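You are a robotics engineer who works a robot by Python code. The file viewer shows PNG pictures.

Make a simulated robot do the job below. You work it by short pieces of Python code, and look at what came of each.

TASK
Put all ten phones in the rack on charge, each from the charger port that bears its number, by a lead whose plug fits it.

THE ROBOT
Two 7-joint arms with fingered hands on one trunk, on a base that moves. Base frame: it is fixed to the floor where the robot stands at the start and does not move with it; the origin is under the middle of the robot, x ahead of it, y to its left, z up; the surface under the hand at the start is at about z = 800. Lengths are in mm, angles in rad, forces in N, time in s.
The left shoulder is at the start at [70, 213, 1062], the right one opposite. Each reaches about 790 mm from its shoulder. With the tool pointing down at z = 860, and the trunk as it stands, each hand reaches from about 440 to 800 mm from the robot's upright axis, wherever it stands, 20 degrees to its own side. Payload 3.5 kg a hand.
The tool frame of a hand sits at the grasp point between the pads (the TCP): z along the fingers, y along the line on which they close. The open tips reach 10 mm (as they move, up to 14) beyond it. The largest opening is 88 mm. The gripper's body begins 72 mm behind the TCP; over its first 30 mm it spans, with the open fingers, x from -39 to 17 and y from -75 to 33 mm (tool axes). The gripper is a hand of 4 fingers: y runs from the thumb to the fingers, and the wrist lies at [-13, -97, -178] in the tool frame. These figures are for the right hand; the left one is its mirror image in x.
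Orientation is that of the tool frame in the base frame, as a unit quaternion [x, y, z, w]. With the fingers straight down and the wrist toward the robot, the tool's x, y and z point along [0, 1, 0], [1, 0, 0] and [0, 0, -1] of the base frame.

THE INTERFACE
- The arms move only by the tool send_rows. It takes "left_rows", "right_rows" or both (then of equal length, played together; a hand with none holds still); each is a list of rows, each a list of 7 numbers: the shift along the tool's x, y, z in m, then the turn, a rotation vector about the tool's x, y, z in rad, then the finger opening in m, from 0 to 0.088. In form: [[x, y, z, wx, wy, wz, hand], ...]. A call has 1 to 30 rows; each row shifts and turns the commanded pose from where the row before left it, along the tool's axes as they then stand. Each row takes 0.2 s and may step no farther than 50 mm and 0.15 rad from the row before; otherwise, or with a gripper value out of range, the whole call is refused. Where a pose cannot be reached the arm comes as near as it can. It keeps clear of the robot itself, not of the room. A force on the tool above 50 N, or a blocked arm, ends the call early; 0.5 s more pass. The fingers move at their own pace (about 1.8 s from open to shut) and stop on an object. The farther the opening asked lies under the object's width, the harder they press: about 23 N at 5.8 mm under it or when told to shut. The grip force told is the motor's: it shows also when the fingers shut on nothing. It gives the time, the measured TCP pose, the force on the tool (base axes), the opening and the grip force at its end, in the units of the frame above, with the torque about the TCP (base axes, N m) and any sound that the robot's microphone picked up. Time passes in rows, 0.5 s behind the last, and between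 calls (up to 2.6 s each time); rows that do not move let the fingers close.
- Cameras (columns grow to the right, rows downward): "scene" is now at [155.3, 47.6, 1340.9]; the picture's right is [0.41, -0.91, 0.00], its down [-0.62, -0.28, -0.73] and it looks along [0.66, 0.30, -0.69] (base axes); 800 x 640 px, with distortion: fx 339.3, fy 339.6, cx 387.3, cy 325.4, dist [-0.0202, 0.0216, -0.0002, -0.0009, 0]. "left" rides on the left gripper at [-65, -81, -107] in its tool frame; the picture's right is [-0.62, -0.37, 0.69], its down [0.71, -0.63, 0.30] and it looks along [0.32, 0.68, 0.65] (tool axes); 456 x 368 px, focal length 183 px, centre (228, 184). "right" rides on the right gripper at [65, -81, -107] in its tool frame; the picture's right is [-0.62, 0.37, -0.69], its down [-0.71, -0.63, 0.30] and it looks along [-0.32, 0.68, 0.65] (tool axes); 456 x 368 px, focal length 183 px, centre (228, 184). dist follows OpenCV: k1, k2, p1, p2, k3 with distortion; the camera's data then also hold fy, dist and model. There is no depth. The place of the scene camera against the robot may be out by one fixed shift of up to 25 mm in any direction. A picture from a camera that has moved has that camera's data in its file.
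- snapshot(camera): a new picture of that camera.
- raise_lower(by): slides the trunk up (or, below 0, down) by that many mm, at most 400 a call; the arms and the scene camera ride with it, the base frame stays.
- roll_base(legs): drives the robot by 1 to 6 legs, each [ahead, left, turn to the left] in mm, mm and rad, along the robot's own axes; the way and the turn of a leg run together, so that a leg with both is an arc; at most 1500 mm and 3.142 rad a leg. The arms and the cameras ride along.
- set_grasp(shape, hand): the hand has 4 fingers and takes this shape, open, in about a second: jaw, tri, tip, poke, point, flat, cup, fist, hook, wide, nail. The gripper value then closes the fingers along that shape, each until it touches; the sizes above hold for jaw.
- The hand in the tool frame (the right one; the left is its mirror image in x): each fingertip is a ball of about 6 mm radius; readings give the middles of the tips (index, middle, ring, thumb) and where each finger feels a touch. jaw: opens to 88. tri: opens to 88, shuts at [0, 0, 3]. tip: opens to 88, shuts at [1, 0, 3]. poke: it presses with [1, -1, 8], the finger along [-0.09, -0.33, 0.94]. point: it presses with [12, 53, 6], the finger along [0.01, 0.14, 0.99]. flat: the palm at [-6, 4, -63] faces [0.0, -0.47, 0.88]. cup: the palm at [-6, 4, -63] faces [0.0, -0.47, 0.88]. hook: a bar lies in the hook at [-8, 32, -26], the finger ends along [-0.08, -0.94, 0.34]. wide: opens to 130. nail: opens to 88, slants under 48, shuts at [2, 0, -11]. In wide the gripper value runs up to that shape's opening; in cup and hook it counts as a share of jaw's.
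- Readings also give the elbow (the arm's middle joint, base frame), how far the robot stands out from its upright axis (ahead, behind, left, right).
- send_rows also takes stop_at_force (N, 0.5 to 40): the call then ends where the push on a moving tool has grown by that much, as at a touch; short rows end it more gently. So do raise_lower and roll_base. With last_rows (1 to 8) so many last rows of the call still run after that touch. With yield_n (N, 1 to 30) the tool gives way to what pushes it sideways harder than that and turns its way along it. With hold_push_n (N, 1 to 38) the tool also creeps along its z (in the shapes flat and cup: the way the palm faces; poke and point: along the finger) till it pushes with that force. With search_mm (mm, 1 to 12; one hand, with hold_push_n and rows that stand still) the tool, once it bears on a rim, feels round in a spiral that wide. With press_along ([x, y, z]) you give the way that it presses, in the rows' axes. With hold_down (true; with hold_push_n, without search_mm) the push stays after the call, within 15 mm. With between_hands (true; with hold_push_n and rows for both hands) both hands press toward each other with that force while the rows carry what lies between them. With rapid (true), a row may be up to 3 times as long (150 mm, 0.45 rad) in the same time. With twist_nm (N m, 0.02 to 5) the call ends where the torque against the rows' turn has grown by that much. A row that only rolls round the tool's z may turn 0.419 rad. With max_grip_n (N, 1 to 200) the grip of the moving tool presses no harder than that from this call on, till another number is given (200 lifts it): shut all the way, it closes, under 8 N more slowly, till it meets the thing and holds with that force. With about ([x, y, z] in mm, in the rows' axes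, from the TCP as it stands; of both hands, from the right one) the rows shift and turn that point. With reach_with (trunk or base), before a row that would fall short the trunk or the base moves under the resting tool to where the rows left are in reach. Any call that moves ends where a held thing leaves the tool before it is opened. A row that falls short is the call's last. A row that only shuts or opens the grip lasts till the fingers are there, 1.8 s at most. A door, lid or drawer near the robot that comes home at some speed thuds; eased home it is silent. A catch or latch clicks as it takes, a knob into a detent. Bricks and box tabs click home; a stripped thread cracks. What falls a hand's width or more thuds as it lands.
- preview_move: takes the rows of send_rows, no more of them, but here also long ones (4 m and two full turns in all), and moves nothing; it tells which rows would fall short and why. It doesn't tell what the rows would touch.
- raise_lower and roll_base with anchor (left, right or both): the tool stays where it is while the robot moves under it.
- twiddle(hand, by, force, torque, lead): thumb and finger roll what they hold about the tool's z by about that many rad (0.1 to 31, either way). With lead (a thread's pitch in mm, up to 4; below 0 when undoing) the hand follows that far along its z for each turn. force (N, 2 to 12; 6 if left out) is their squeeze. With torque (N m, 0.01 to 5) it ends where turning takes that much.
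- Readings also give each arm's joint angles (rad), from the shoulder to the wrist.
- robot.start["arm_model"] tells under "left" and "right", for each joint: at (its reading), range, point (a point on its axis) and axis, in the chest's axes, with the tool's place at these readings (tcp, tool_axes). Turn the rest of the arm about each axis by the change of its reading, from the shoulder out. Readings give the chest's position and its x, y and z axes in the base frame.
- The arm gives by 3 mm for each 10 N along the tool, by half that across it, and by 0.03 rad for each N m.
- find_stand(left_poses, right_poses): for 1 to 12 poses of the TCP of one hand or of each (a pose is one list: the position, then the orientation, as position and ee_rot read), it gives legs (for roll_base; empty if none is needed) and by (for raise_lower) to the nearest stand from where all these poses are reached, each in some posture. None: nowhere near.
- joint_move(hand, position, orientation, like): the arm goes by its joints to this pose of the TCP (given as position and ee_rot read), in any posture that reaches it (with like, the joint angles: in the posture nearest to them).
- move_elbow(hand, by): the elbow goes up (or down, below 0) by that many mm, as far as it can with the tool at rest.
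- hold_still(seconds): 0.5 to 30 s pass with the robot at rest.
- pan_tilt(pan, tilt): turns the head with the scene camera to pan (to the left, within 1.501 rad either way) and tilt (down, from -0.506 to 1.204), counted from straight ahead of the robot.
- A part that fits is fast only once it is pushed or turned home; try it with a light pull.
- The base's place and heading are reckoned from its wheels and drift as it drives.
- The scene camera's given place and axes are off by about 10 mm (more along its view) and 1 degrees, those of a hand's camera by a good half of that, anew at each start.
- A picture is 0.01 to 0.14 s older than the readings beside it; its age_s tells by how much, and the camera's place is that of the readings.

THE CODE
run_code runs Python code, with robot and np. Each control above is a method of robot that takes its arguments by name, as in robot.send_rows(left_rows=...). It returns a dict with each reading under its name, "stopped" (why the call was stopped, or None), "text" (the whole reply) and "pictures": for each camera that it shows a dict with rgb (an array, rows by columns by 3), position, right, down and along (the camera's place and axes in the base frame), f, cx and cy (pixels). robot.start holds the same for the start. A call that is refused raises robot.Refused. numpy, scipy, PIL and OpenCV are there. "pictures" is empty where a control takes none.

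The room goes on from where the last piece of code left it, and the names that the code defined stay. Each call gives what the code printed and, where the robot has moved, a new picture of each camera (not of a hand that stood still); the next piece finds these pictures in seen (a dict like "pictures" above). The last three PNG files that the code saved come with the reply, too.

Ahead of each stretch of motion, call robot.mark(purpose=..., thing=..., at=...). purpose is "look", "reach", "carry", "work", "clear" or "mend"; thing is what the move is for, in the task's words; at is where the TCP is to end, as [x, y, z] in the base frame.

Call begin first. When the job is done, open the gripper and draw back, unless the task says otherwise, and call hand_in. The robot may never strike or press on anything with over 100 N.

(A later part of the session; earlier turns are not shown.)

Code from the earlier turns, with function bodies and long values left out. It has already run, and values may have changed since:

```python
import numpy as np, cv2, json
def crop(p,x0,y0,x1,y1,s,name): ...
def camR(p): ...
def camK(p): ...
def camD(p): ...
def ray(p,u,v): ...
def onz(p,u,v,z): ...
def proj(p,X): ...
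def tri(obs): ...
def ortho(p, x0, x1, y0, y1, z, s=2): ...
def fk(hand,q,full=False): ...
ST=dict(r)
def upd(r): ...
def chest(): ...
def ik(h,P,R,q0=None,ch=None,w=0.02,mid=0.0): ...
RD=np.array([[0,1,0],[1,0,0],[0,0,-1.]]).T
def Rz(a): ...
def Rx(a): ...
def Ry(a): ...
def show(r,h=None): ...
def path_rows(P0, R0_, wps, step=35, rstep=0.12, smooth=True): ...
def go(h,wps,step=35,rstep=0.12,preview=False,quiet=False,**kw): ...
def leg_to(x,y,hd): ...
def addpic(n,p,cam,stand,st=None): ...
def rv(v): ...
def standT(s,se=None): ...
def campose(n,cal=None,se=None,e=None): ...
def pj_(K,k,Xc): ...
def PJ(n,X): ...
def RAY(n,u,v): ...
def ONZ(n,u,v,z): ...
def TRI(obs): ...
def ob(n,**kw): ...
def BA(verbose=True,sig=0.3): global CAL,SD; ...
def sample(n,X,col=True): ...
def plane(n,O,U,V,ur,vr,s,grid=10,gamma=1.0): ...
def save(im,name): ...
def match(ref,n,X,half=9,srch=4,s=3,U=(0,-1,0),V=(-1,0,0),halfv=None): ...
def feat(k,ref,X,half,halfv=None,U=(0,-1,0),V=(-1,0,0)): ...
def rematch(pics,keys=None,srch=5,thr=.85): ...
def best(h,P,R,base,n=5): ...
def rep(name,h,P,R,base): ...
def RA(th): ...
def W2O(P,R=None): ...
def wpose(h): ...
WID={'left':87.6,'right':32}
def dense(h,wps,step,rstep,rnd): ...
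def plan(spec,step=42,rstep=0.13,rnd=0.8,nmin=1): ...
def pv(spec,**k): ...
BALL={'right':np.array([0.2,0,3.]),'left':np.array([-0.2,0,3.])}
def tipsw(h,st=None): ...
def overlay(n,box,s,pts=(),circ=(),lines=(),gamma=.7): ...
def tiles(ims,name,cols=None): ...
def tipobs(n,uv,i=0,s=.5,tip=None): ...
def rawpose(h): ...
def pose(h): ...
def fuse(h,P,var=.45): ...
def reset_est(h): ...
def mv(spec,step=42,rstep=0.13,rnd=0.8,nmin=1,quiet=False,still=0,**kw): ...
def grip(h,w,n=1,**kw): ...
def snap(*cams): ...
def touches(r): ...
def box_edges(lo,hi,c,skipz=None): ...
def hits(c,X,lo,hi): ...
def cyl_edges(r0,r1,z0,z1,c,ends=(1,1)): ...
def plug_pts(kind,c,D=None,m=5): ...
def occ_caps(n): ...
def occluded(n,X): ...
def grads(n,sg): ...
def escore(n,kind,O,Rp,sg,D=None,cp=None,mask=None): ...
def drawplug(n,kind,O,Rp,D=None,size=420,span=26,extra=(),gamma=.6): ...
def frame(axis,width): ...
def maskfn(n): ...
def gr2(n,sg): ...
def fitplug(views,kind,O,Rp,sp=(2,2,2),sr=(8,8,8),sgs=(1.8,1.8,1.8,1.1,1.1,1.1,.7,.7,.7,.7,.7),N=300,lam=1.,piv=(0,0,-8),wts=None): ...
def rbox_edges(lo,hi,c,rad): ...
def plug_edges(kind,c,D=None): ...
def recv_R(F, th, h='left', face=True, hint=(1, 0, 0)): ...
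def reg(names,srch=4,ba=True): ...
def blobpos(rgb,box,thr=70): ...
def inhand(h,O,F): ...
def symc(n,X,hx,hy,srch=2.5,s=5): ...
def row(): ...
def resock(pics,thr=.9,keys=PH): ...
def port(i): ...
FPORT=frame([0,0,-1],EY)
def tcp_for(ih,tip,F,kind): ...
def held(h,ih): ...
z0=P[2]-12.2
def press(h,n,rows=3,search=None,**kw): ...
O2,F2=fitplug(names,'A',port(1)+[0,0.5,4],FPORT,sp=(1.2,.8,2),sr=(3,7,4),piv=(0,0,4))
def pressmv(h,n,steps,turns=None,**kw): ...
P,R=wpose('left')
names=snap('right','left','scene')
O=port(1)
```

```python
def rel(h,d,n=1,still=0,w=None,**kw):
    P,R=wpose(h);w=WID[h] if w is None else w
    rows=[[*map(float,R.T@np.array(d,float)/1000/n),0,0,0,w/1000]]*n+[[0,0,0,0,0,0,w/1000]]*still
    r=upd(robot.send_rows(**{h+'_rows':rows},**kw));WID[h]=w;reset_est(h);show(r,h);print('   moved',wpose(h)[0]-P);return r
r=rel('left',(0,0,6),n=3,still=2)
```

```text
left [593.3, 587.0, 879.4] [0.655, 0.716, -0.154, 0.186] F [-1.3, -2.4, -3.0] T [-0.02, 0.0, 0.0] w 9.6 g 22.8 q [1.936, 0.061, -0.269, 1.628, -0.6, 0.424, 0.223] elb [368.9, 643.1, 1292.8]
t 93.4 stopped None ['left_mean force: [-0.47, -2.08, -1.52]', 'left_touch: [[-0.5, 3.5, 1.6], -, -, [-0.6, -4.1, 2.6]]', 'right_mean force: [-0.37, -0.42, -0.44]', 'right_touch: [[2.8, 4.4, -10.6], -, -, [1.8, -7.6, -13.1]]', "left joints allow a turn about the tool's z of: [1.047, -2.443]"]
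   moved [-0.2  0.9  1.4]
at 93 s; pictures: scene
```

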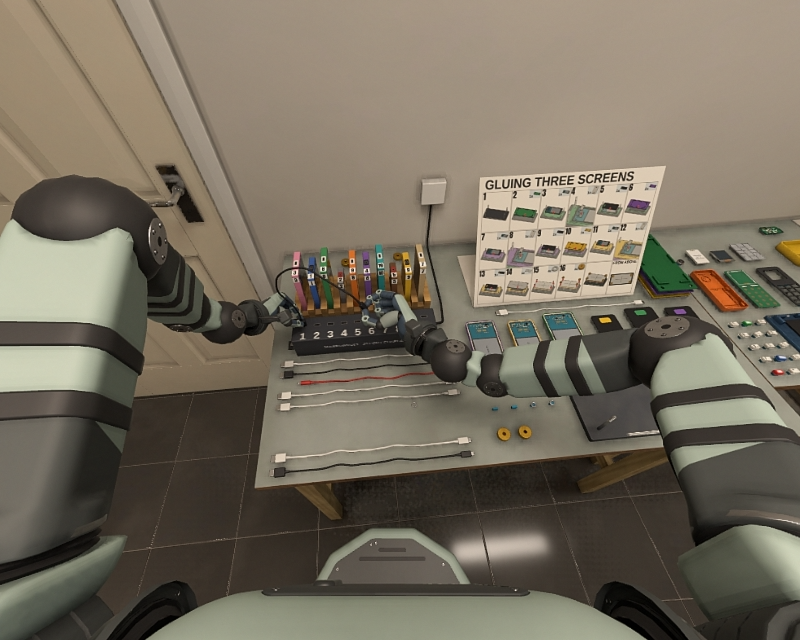

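```python
IHB=(np.array([-2.,-2,-8.]),frame([-1,0,0],[0,1,0]))
O,F=held('right',IHB);O2,F2=fitplug(['R30','S22'],'M',O,F,sp=(2,2,2),sr=(12,6,8),piv=(0,0,-4));IHB=inhand('right',O2,F2)
tiles([drawplug(n,'M',O2,F2,size=460,span=26,gamma=.5) for n in ['R30','S22']],'a.png');print(ST['right_fingertips'])
```

```text
fit M score 45.4 shift [ 0.07  1.37 -0.22] turn [-18.23   5.09   0.45]
in hand right [ -1.56  -1.58 -10.62] axis [-0.95  0.09 -0.31] width [0.09 1.   0.01]
[[3.0, 7.8, -11.1], [-7.0, -1.9, -48.7], [-20.9, -3.3, -53.5], [2.2, -11.5, -11.5]]
at 93 s; pictures: a.png
```

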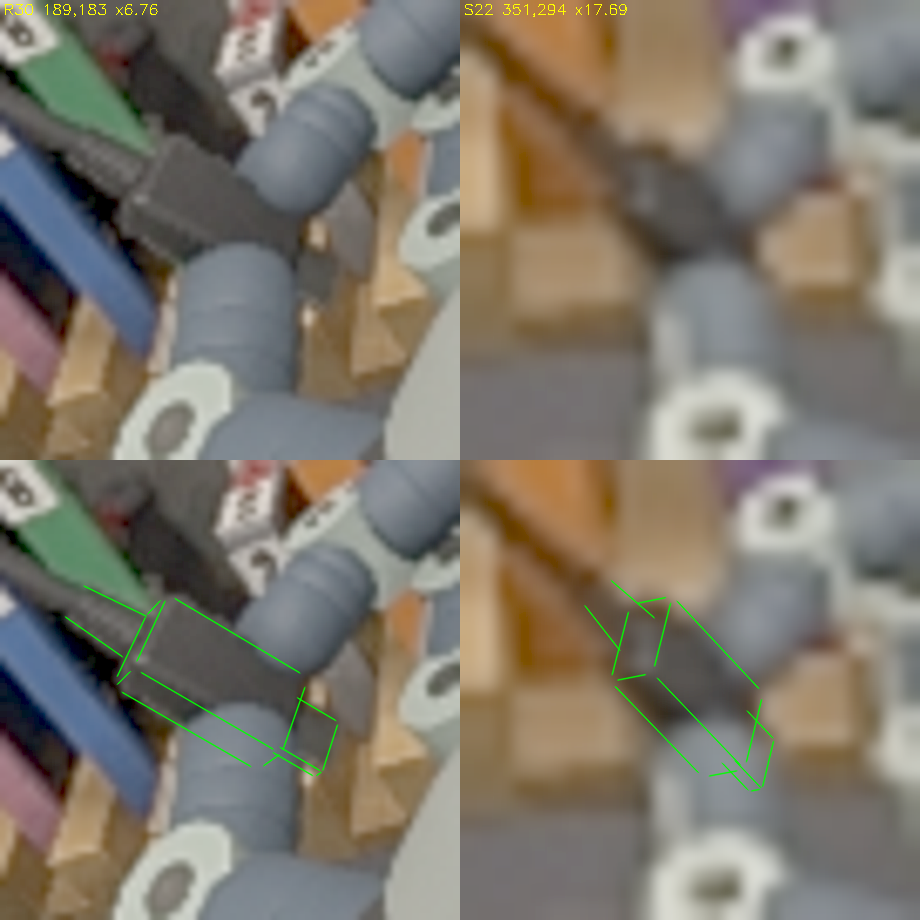

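```python
RHO=Rx(88)@RD;PHO=np.array([490,612,1000.])
OB,FB=PHO+RHO@IHB[0],RHO@IHB[1];RL=recv_R(FB,27,face=False);G=OB-15.8*FB[:,2];PL=G-RL@BALL['left']
side=FB[:,1]*np.sign(FB[1,1]);print(G,RL,side)
P,R=wpose('left')
robot.mark(purpose="clear",thing="charger plug in port 1",at=list(P+[0,30,25]))
r=grip('left',20)
robot.mark(purpose="reach",thing="phone plug of the black lead",at=list(PL))
spec={'left':[(P+[0,25,18],R,22,20),((560,670,960),Rx(-35)@RD,24),(PL+side*60,RL,24),(PL+side*25,RL,24,25)],'right':[((500,470,985),Rz(-8)@Rx(84)@RD,0),(PHO,RHO,0)]}
pv(spec);r=mv(spec,step=35);names=snap('left','scene','right');reg(names)
O,F=held('right',IHB);OB,FB=fitplug(names,'M',O,F,sp=(1.5,1.5,1.5),sr=(10,5,6),piv=(0,0,-4));IHB=inhand('right',OB,FB)
T=tipsw('left');tiles([drawplug(n,'M',OB,FB,size=460,span=40,gamma=.55,extra=[(T[0],5.5),(T[3],6)]) for n in names],'a.png')
```

```text
[ 487.06  606.79 1013.57] [[ 0.06  1.    0.07]
 [ 0.68  0.01 -0.73]
 [-0.73  0.09 -0.68]] [ 0.02  0.94 -0.34]
left [594.4, 587.6, 880.4] [0.654, 0.716, -0.155, 0.187] F [-0.3, 0.0, 0.1] T [-0.01, -0.01, -0.02] w 19.7 g 0.1 q [1.936, 0.063, -0.271, 1.627, -0.602, 0.422, 0.223] elb [364.6, 640.1, 1292.3]
t 94.9 stopped None ['left_mean force: [-0.3, -1.02, -0.57]', 'right_mean force: [0.22, 0.04, -0.19]', 'right_touch: [[3.0, 4.1, -10.6], -, -, [1.7, -7.1, -11.8]]', "left joints allow a turn about the tool's z of: [1.047, -2.443]"]
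   tips [[-0.2, 14.9, 2.9], [6.2, -3.7, -44.0], [20.6, -5.7, -49.4], [-0.3, -16.0, 2.5]]
9 rows: ['every row is in reach']
left [486.9, 635.3, 1007.7] [0.656, 0.638, -0.255, 0.313] F [-0.2, 0.5, -1.3] T [-0.01, 0.03, 0.04] w 25.2 g 0.0 q [2.278, 0.447, -0.524, 2.059, -1.162, 0.164, -0.316] elb [303.9, 760.2, 1360.8]
t 97.9 stopped None ['right_touch: [[2.7, 4.7, -11.3], -, -, [1.9, -7.7, -10.4]]', "left joints allow a turn about the tool's z of: [1.745, -4.363]", "right joints allow a turn about the tool's z of: [2.618, -0.873]"]
   err [-0.51  2.71  0.87] [-0.16  0.17  0.01] est [ 487.06  634.44 1007.42]
right [489.2, 612.1, 1000.3] [0.51, 0.509, 0.488, -0.492] F [-0.7, -0.3, 0.5] T [-0.01, 0.0, -0.03] w 7.1 g 4.7 q [1.293, 0.119, 1.03, 1.522, -0.656, 0.403, -0.276] elb [329.4, 181.7, 1119.4]
t 97.9 stopped None ['right_touch: [[2.7, 4.7, -11.3], -, -, [1.9, -7.7, -10.4]]', "left joints allow a turn about the tool's z of: [1.745, -4.363]", "right joints allow a turn about the tool's z of: [2.618, -0.873]"]
   err [-0.8  0.1  0.3] [-0.24  0.29  0.17] est [ 489.52  612.06 1000.18]
snap ['L27', 'S23', 'R31']
{'L27': (2, array([-0.3, -0.1,  0.1,  0.1, -0.5,  0.2])), 'S23': (20, array([ 0. ,  0. , -0.1,  0.1,  0. , -0.3])), 'R31': (2, array([-0.6,  0.3,  0.1, -0.3, -0.6,  0.7]))}
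fit M score 110.9 shift [ 0.62 -1.62 -1.39] turn [-0.77 -2.1  -0.46]
in hand right [-0.69 -1.2  -8.7 ] axis [-0.94  0.05 -0.33] width [0.05 1.   0.  ]
at 98 s; pictures: scene, right, left, a.png
```

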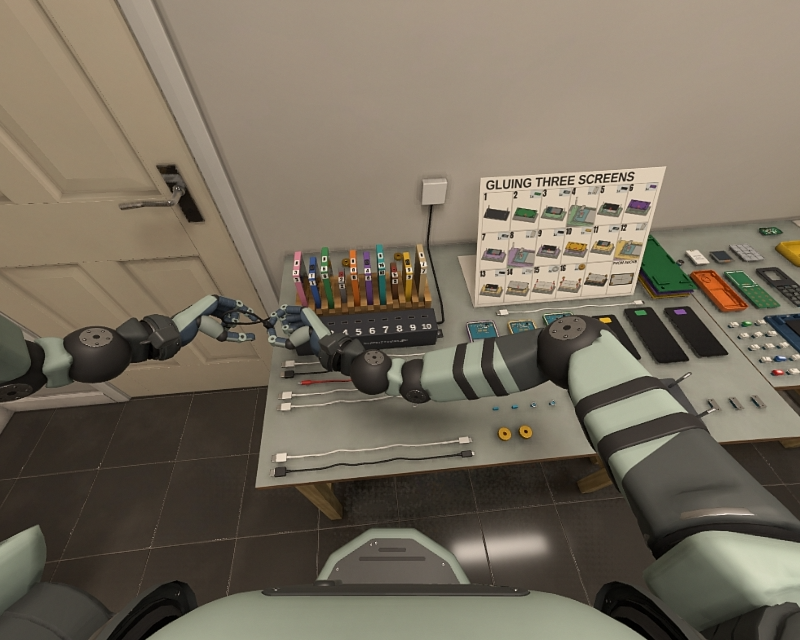

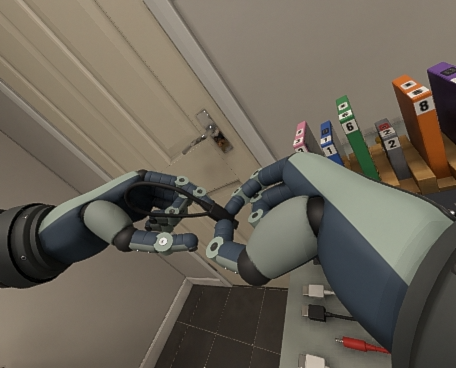

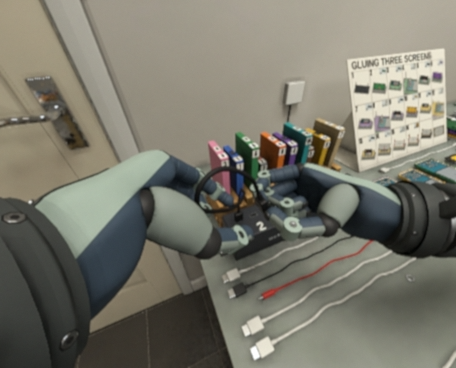

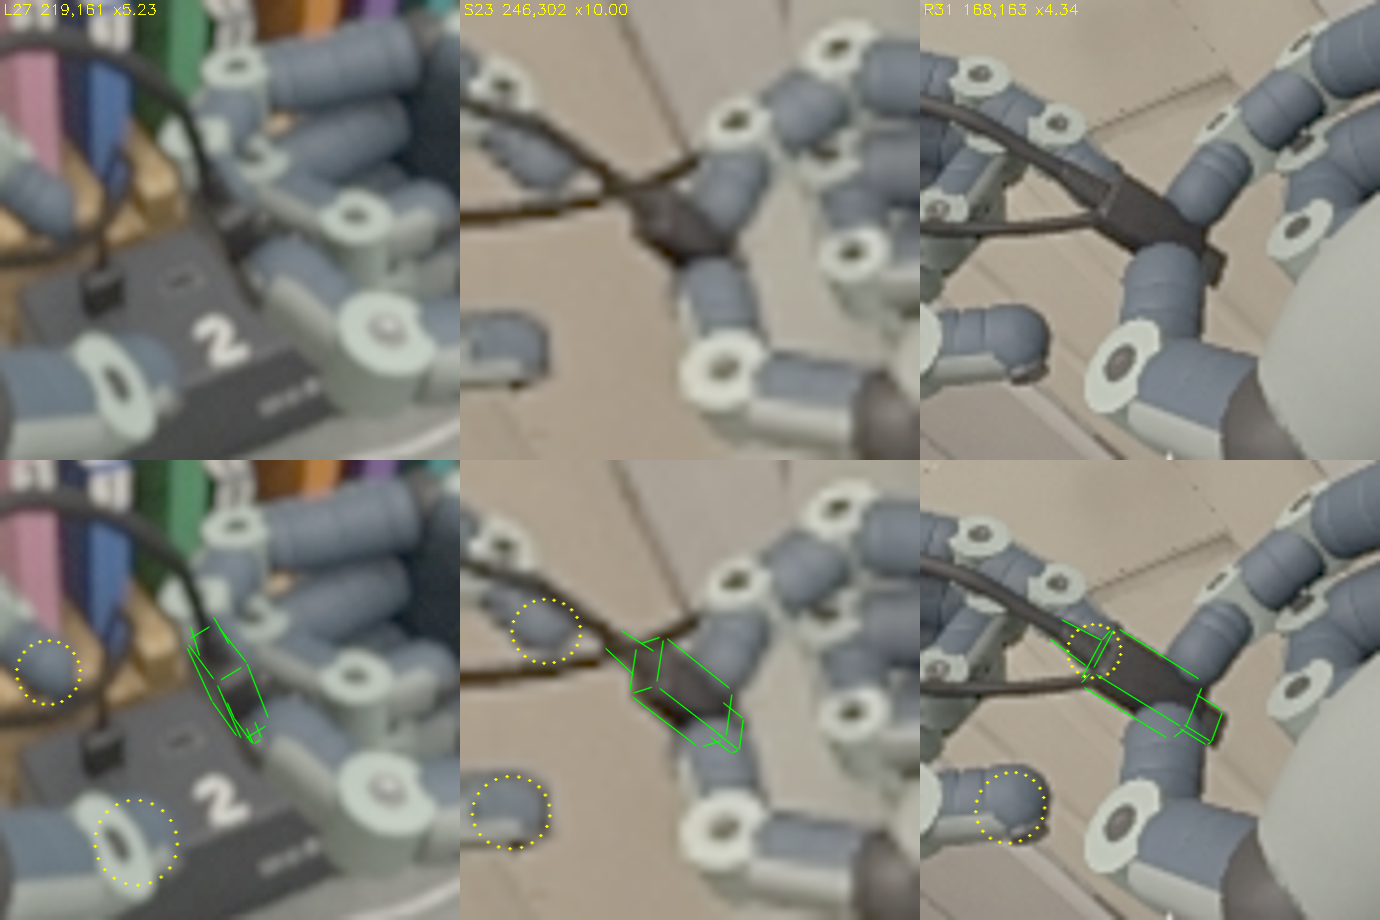

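```python
save(overlay('R31',(90,150,270,270),7,gamma=.6),'a.png')
save(overlay('L27',(160,140,320,270),8,gamma=.6),'b.png')
save(overlay('S23',(195,285,315,360),10,gamma=.6),'c.png')
```

```text
at 98 s; pictures: a.png, b.png, c.png
```

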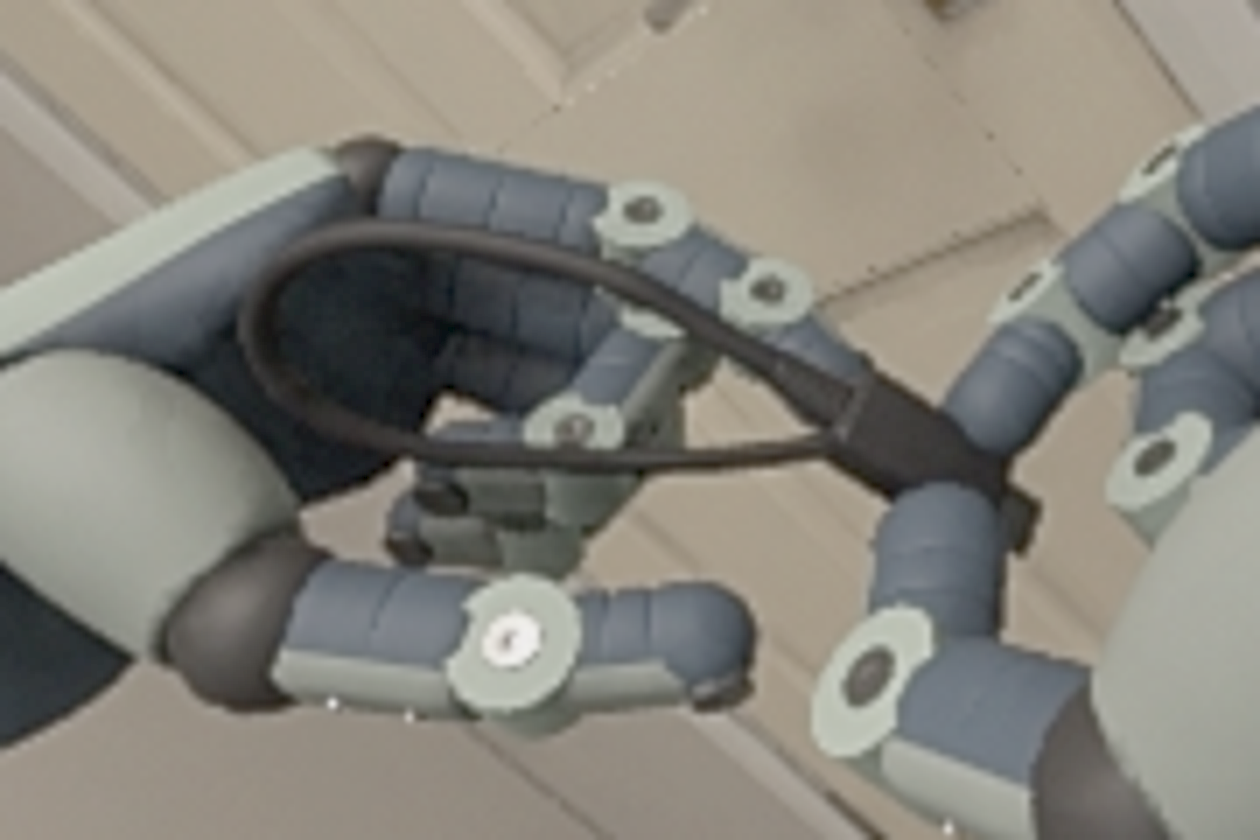

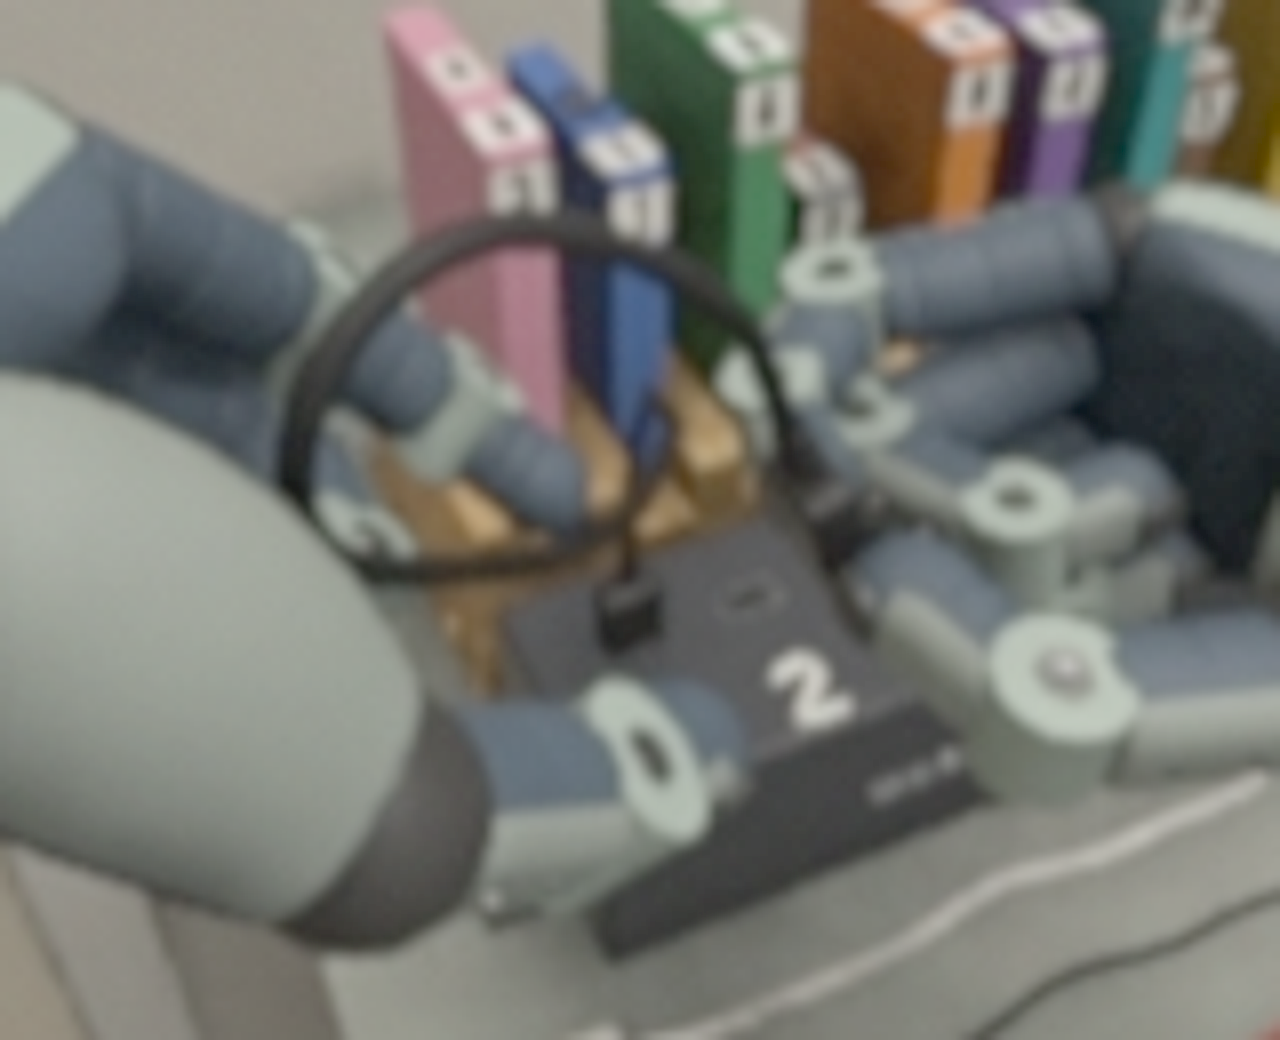

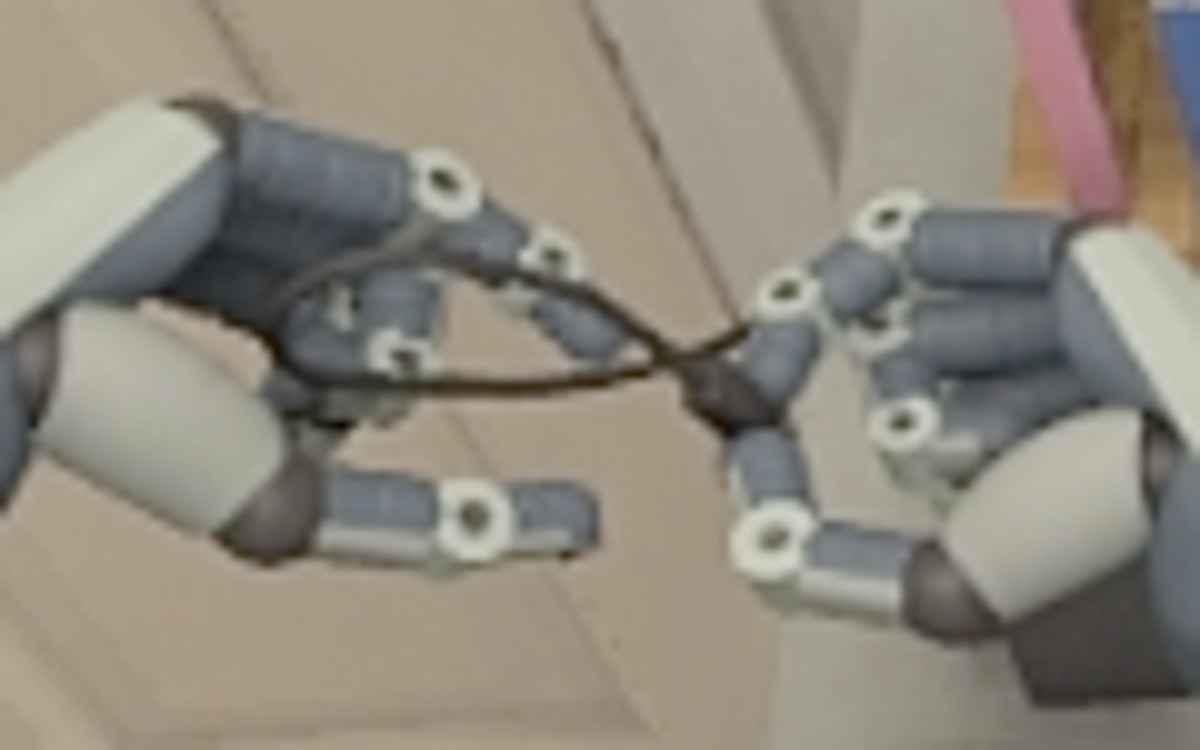

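```python
RHO=Rx(100)@RD;PHO=np.array([480,650,1045.])
OB,FB=PHO+RHO@IHB[0],RHO@IHB[1];RL=recv_R(FB,27,face=False);G=OB-15.8*FB[:,2];PL=G-RL@BALL['left'];side=FB[:,1]*np.sign(FB[1,1])
P,R=wpose('left');Pr,Rr=wpose('right')
robot.mark(purpose="mend",thing="slack of the black lead",at=list(PHO))
spec={'left':[(P+[0,55,0],R,24),(PL+side*60,RL,24)],'right':[(Pr+[-5,0,25],Rx(94)@RD,0),(PHO,RHO,0)]}
pv(spec);r=mv(spec,step=25);names=snap('left','scene','right')
```

```text
3 rows: ['every row is in reach']
left [479.0, 705.7, 1052.3] [0.679, 0.666, -0.202, 0.236] F [-0.1, -0.2, 0.3] T [-0.01, 0.01, -0.01] w 25.2 g 0.1 q [2.491, 0.335, -0.77, 2.049, -1.112, -0.016, -0.244] elb [273.8, 741.3, 1415.6]
t 100.2 stopped None ['right_touch: [[2.1, 3.6, -10.1], -, -, [2.7, -6.5, -11.8]]', "left joints allow a turn about the tool's z of: [1.571, -4.538]", "right joints allow a turn about the tool's z of: [2.618, -0.698]"]
   err [0.2  0.49 0.97] [-0.08 -0.03  0.24] est [ 478.89  705.43 1051.76]
right [478.6, 649.7, 1045.0] [0.454, 0.456, 0.542, -0.54] F [0.1, -0.3, -0.1] T [0.01, -0.01, -0.01] w 7.1 g 5.4 q [1.218, 0.002, 1.089, 1.431, -0.805, 0.38, -0.274] elb [325.5, 219.9, 1098.3]
t 100.2 stopped None ['right_touch: [[2.1, 3.6, -10.1], -, -, [2.7, -6.5, -11.8]]', "left joints allow a turn about the tool's z of: [1.571, -4.538]", "right joints allow a turn about the tool's z of: [2.618, -0.698]"]
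   err [-1.4 -0.3  0. ] [-0.13 -0.23 -0.02] est [ 479.46  649.88 1045.  ]
snap ['L28', 'S24', 'R32']
at 100 s; pictures: scene, right, left
```

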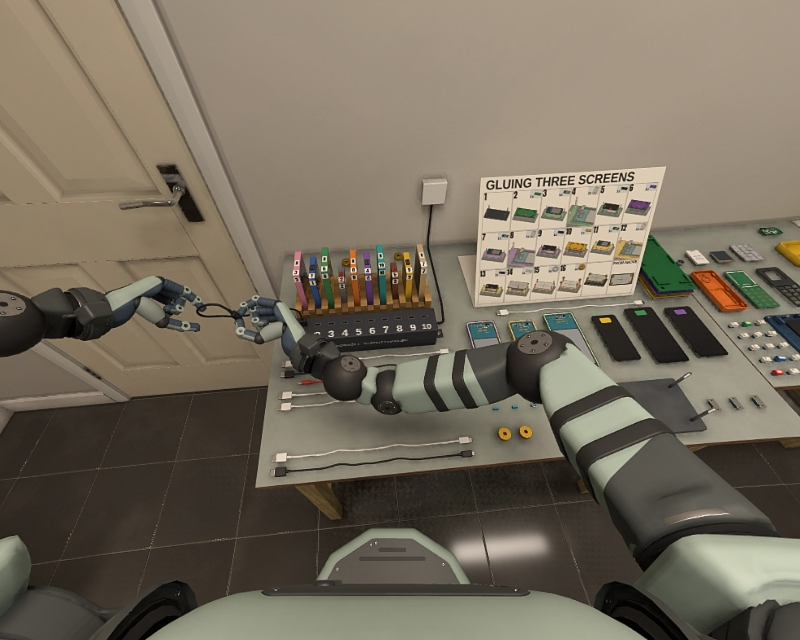

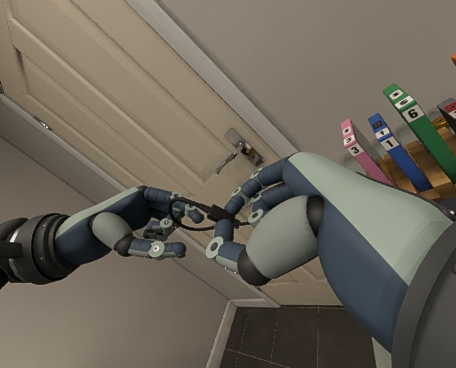

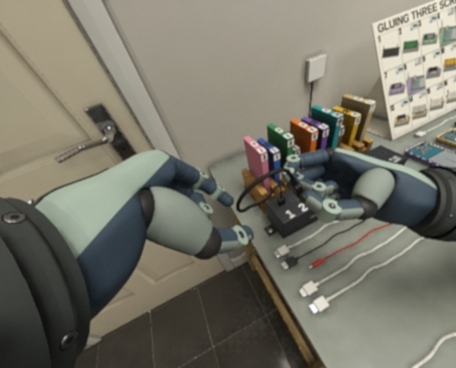

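```python
save(overlay('R32',(140,170,280,270),9,gamma=.6),'a.png')
save(overlay('L28',(210,135,350,245),9,gamma=.6),'b.png')
save(overlay('S24',(175,280,325,355),9,gamma=.6),'c.png')
```

```text
at 100 s; pictures: a.png, b.png, c.png
```

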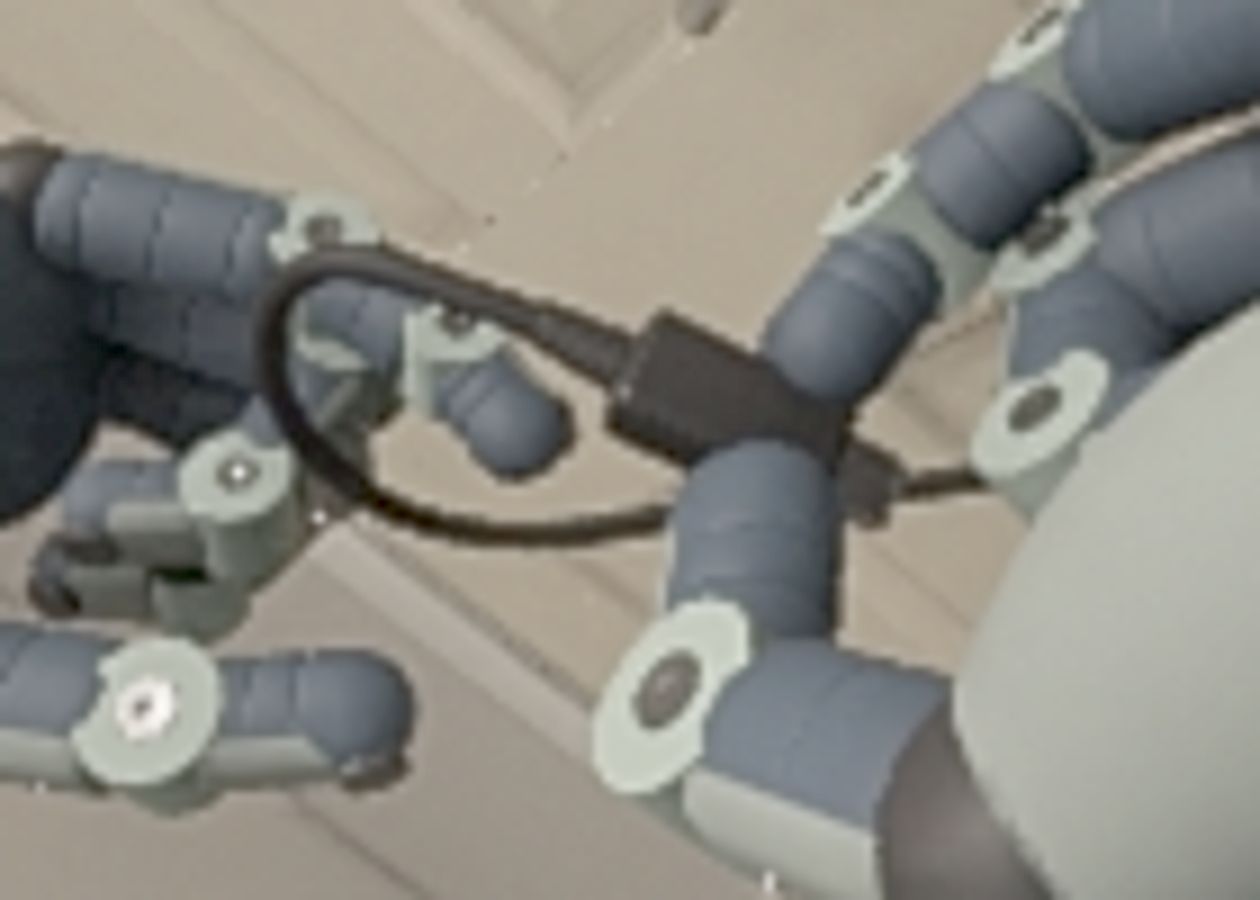

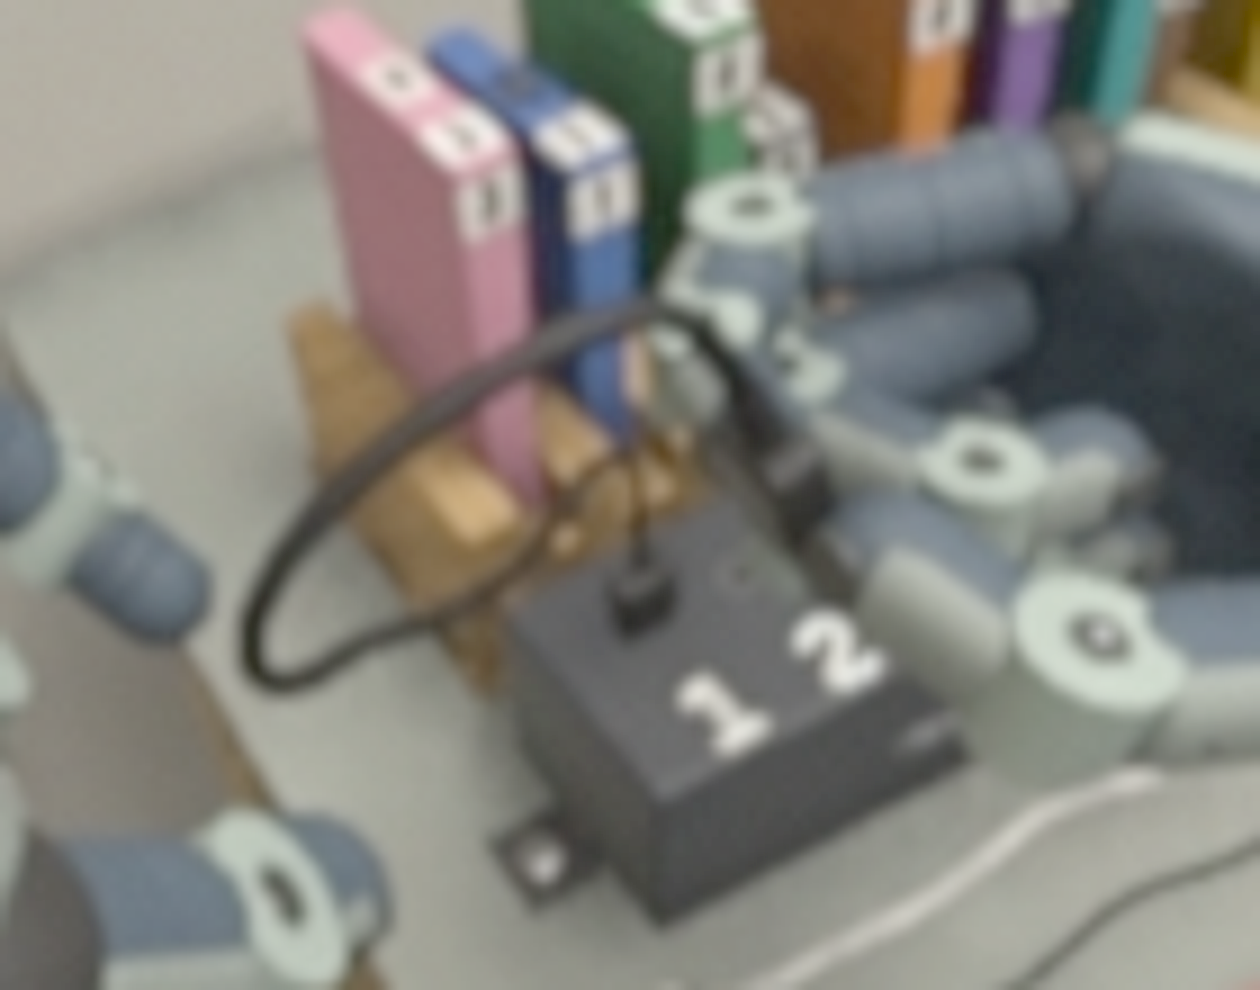

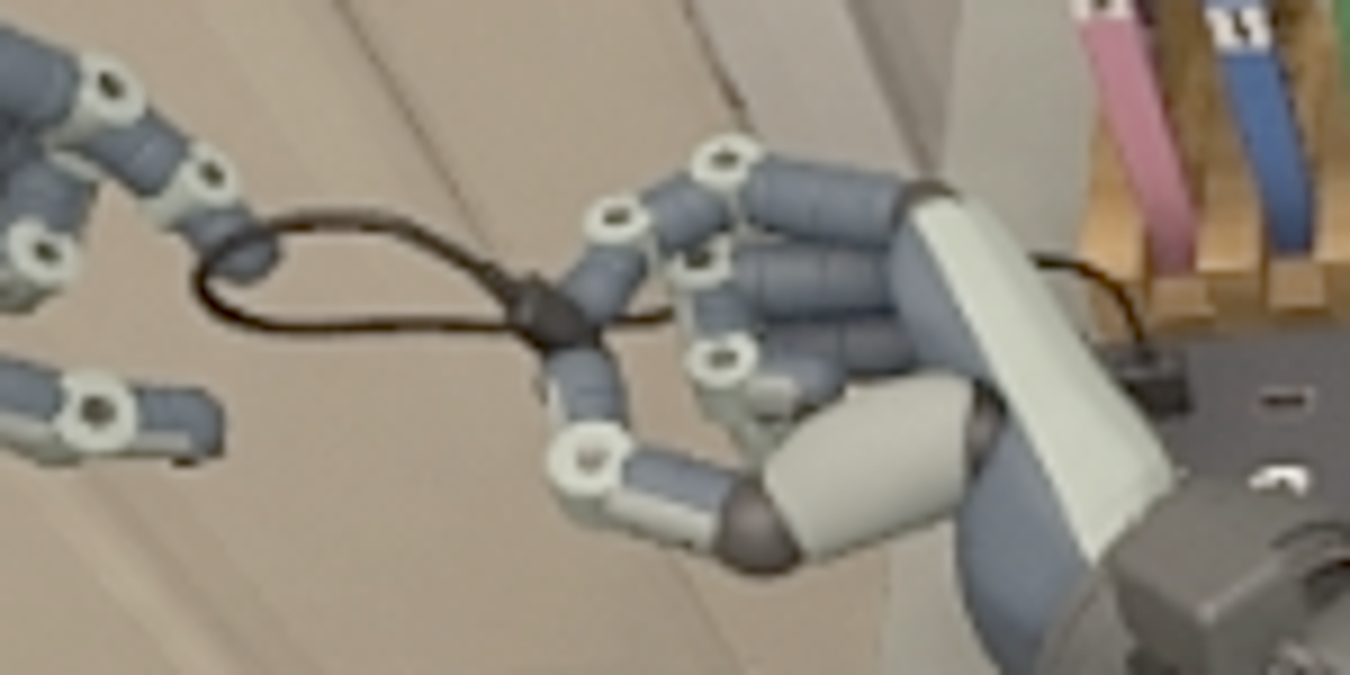

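```python
names=snap('left','scene','right');reg(names)
O,F=held('right',IHB);OB,FB=fitplug(names,'M',O,F,sp=(1.5,1.5,1.5),sr=(12,5,6),piv=(0,0,-4));IHB=inhand('right',OB,FB)
ims=[drawplug(n,'M',OB,FB,size=350,span=26,gamma=.55) for n in names]
tiles(ims,'b.png')
RL=recv_R(FB,27,face=False);G=OB-15.5*FB[:,2];PL=G-RL@BALL['left'];side=FB[:,1]*np.sign(FB[1,1]);print(G,RL)
robot.mark(purpose="reach",thing="phone plug of the black lead",at=list(PL))
r=mv({'left':[(PL+side*20-FB[:,2]*3,RL,22),(PL,RL,20,7)]},step=20)
names=snap('left','scene','right');reg(names)
O,F=held('right',IHB);OB,FB=fitplug(names,'M',O,F,sp=(1,1,1),sr=(8,4,5),piv=(0,0,-4));IHB=inhand('right',OB,FB);inhand('left',OB,FB)
T=tipsw('left');print((T[[0,3]]-OB)@FB)
tiles([drawplug(n,'M',OB,FB,size=460,span=40,gamma=.55,extra=[(T[0],5.5),(T[3],6)]) for n in names],'a.png')
```

```text
snap ['L29', 'S25', 'R33']
{'L29': (4, array([ 0.8, -0.6, -0.2,  0.8,  1.4, -0.6])), 'S25': (23, array([ 0. ,  0. , -0. ,  0.1,  0.1, -0.2])), 'R33': (0, array([0., 0., 0., 0., 0., 0.]))}
fit M score 114.0 shift [0.24 0.59 2.09] turn [-9.67  0.79  2.52]
in hand right [ -2.19  -0.83 -10.56] axis [-0.88  0.06 -0.48] width [ 0.08  1.   -0.03]
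[ 477.95  644.99 1055.57] [[ 0.09  1.    0.02]
 [ 0.7  -0.05 -0.72]
 [-0.71  0.08 -0.7 ]]
left [477.1, 646.1, 1058.5] [0.678, 0.625, -0.253, 0.292] F [-1.4, -0.3, 0.7] T [-0.02, -0.04, 0.0] w 20.8 g 0.1 q [2.459, 0.374, -0.648, 2.096, -1.162, 0.017, -0.255] elb [278.0, 746.6, 1405.8]
t 101.7 stopped None ['right_touch: [[1.8, 3.6, -9.6], -, -, [2.4, -7.6, -11.1]]', "left joints allow a turn about the tool's z of: [1.745, -4.363]"]
   err [-0.8  -1.18  0.98] [ 0.27 -0.08 -0.12] est [ 477.62  646.86 1057.86]
snap ['L30', 'S26', 'R34']
{'L30': (4, array([ 0. , -0.1, -0.2,  0.1,  0.2, -0.3])), 'S26': (24, array([ 0. , -0. , -0.1,  0.1,  0.1, -0.1])), 'R34': (0, array([0., 0., 0., 0., 0., 0.]))}
fit M score 95.7 shift [-0.36  0.71 -0.21] turn [19.97  0.64 -0.65]
in hand right [-2.13 -1.14 -9.75] axis [-0.98  0.08 -0.15] width [ 0.09  1.   -0.02]
in hand left [ 7.71 -0.04 16.2 ] axis [0.73 0.01 0.69] width [ 0.01  1.   -0.02]
[[ 16.29  -4.04 -14.  ]
 [-17.28  -5.45 -14.88]]
at 103 s; pictures: scene, left, b.png, a.png
```

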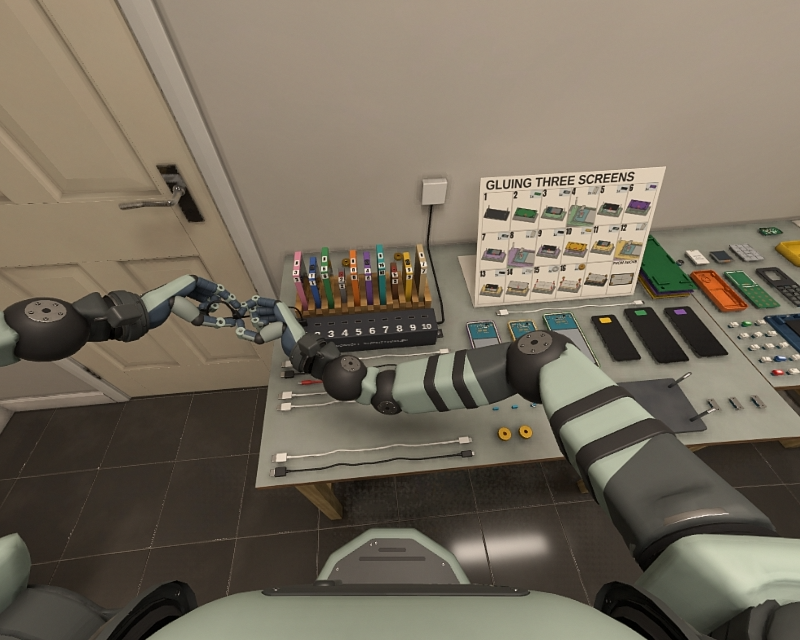

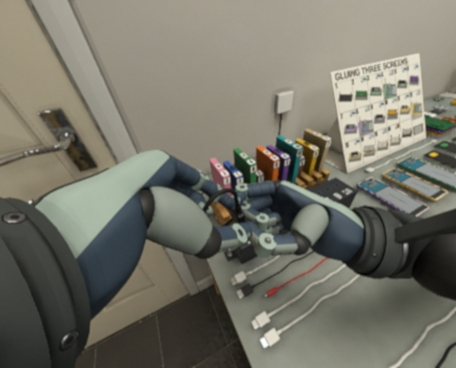

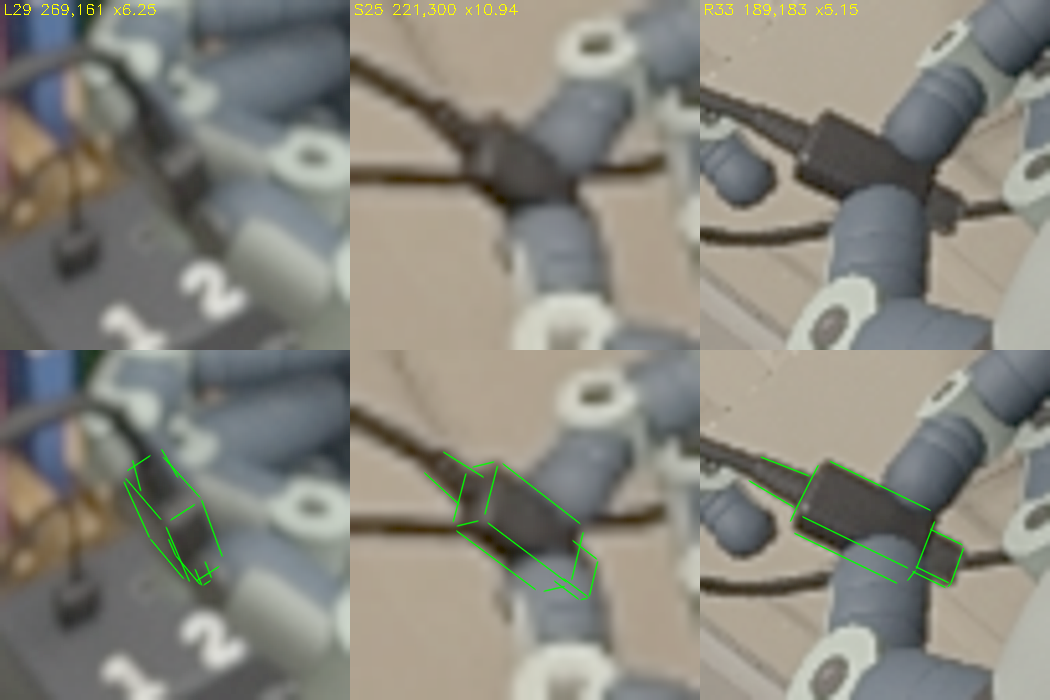

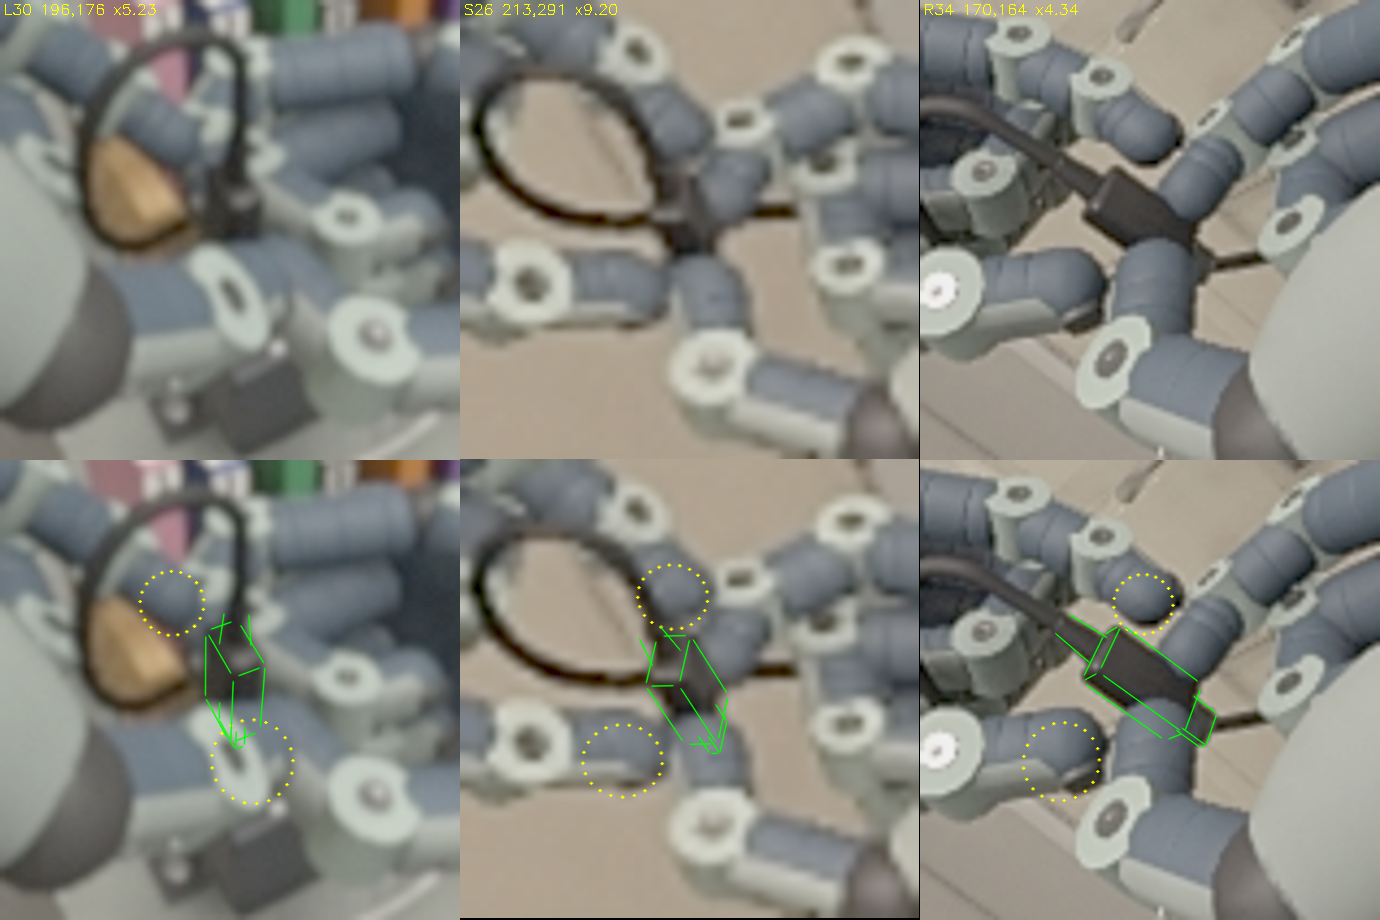

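```python
r=grip('right',0,n=2,max_grip_n=14)
names=snap('left','scene','right');reg(names)
O,F=held('right',IHB);OB,FB=fitplug(names,'M',O,F,sp=(1,1,1),sr=(6,4,5),piv=(0,0,-4));IHB=inhand('right',OB,FB)
RL=recv_R(FB,32,face=False);G=OB-15.5*FB[:,2];PL=G-RL@BALL['left'];print(G,RL,wpose('left')[0],PL)
tiles([drawplug(n,'M',OB,FB,size=400,span=30,gamma=.55) for n in names],'a.png')
```

```text
right [478.6, 649.7, 1045.0] [0.454, 0.456, 0.542, -0.54] F [-0.1, 0.1, -1.1] T [0.0, 0.03, 0.01] w 6.4 g 13.8 q [1.218, 0.002, 1.089, 1.431, -0.805, 0.38, -0.274] elb [325.5, 219.9, 1098.3]
t 103.4 stopped None ['left_mean force: [-0.13, 0.2, -0.13]', 'right_mean force: [-0.31, -0.06, 0.02]', 'right_touch: [[1.4, 4.0, -7.9], -, -, [1.1, -7.6, -9.2]]', "right joints allow a turn about the tool's z of: [2.618, -0.698]"]
   tips [[3.0, 7.8, -11.1], [-7.0, -1.9, -48.7], [-20.9, -3.3, -53.5], [2.3, -12.2, -12.6]]
snap ['L31', 'S27', 'R35']
{'L31': (3, array([-0. , -0.2, -0.1,  0.4,  0.1, -0.3])), 'S27': (24, array([ 0. ,  0. , -0. ,  0.1,  0.1, -0.1])), 'R35': (0, array([0., 0., 0., 0., 0., 0.]))}
fit M score 102.1 shift [-0.15 -0.18  0.12] turn [-5.04  1.96 -3.27]
in hand right [-2.21 -1.14 -9.94] axis [-0.96  0.12 -0.24] width [0.11 0.99 0.04]
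[ 476.53  641.42 1056.37] [[ 0.05  0.99  0.11]
 [ 0.81  0.02 -0.58]
 [-0.58  0.12 -0.8 ]] [ 477.54  646.93 1057.94] [ 476.2   643.34 1058.66]
at 104 s; pictures: scene, a.png
```

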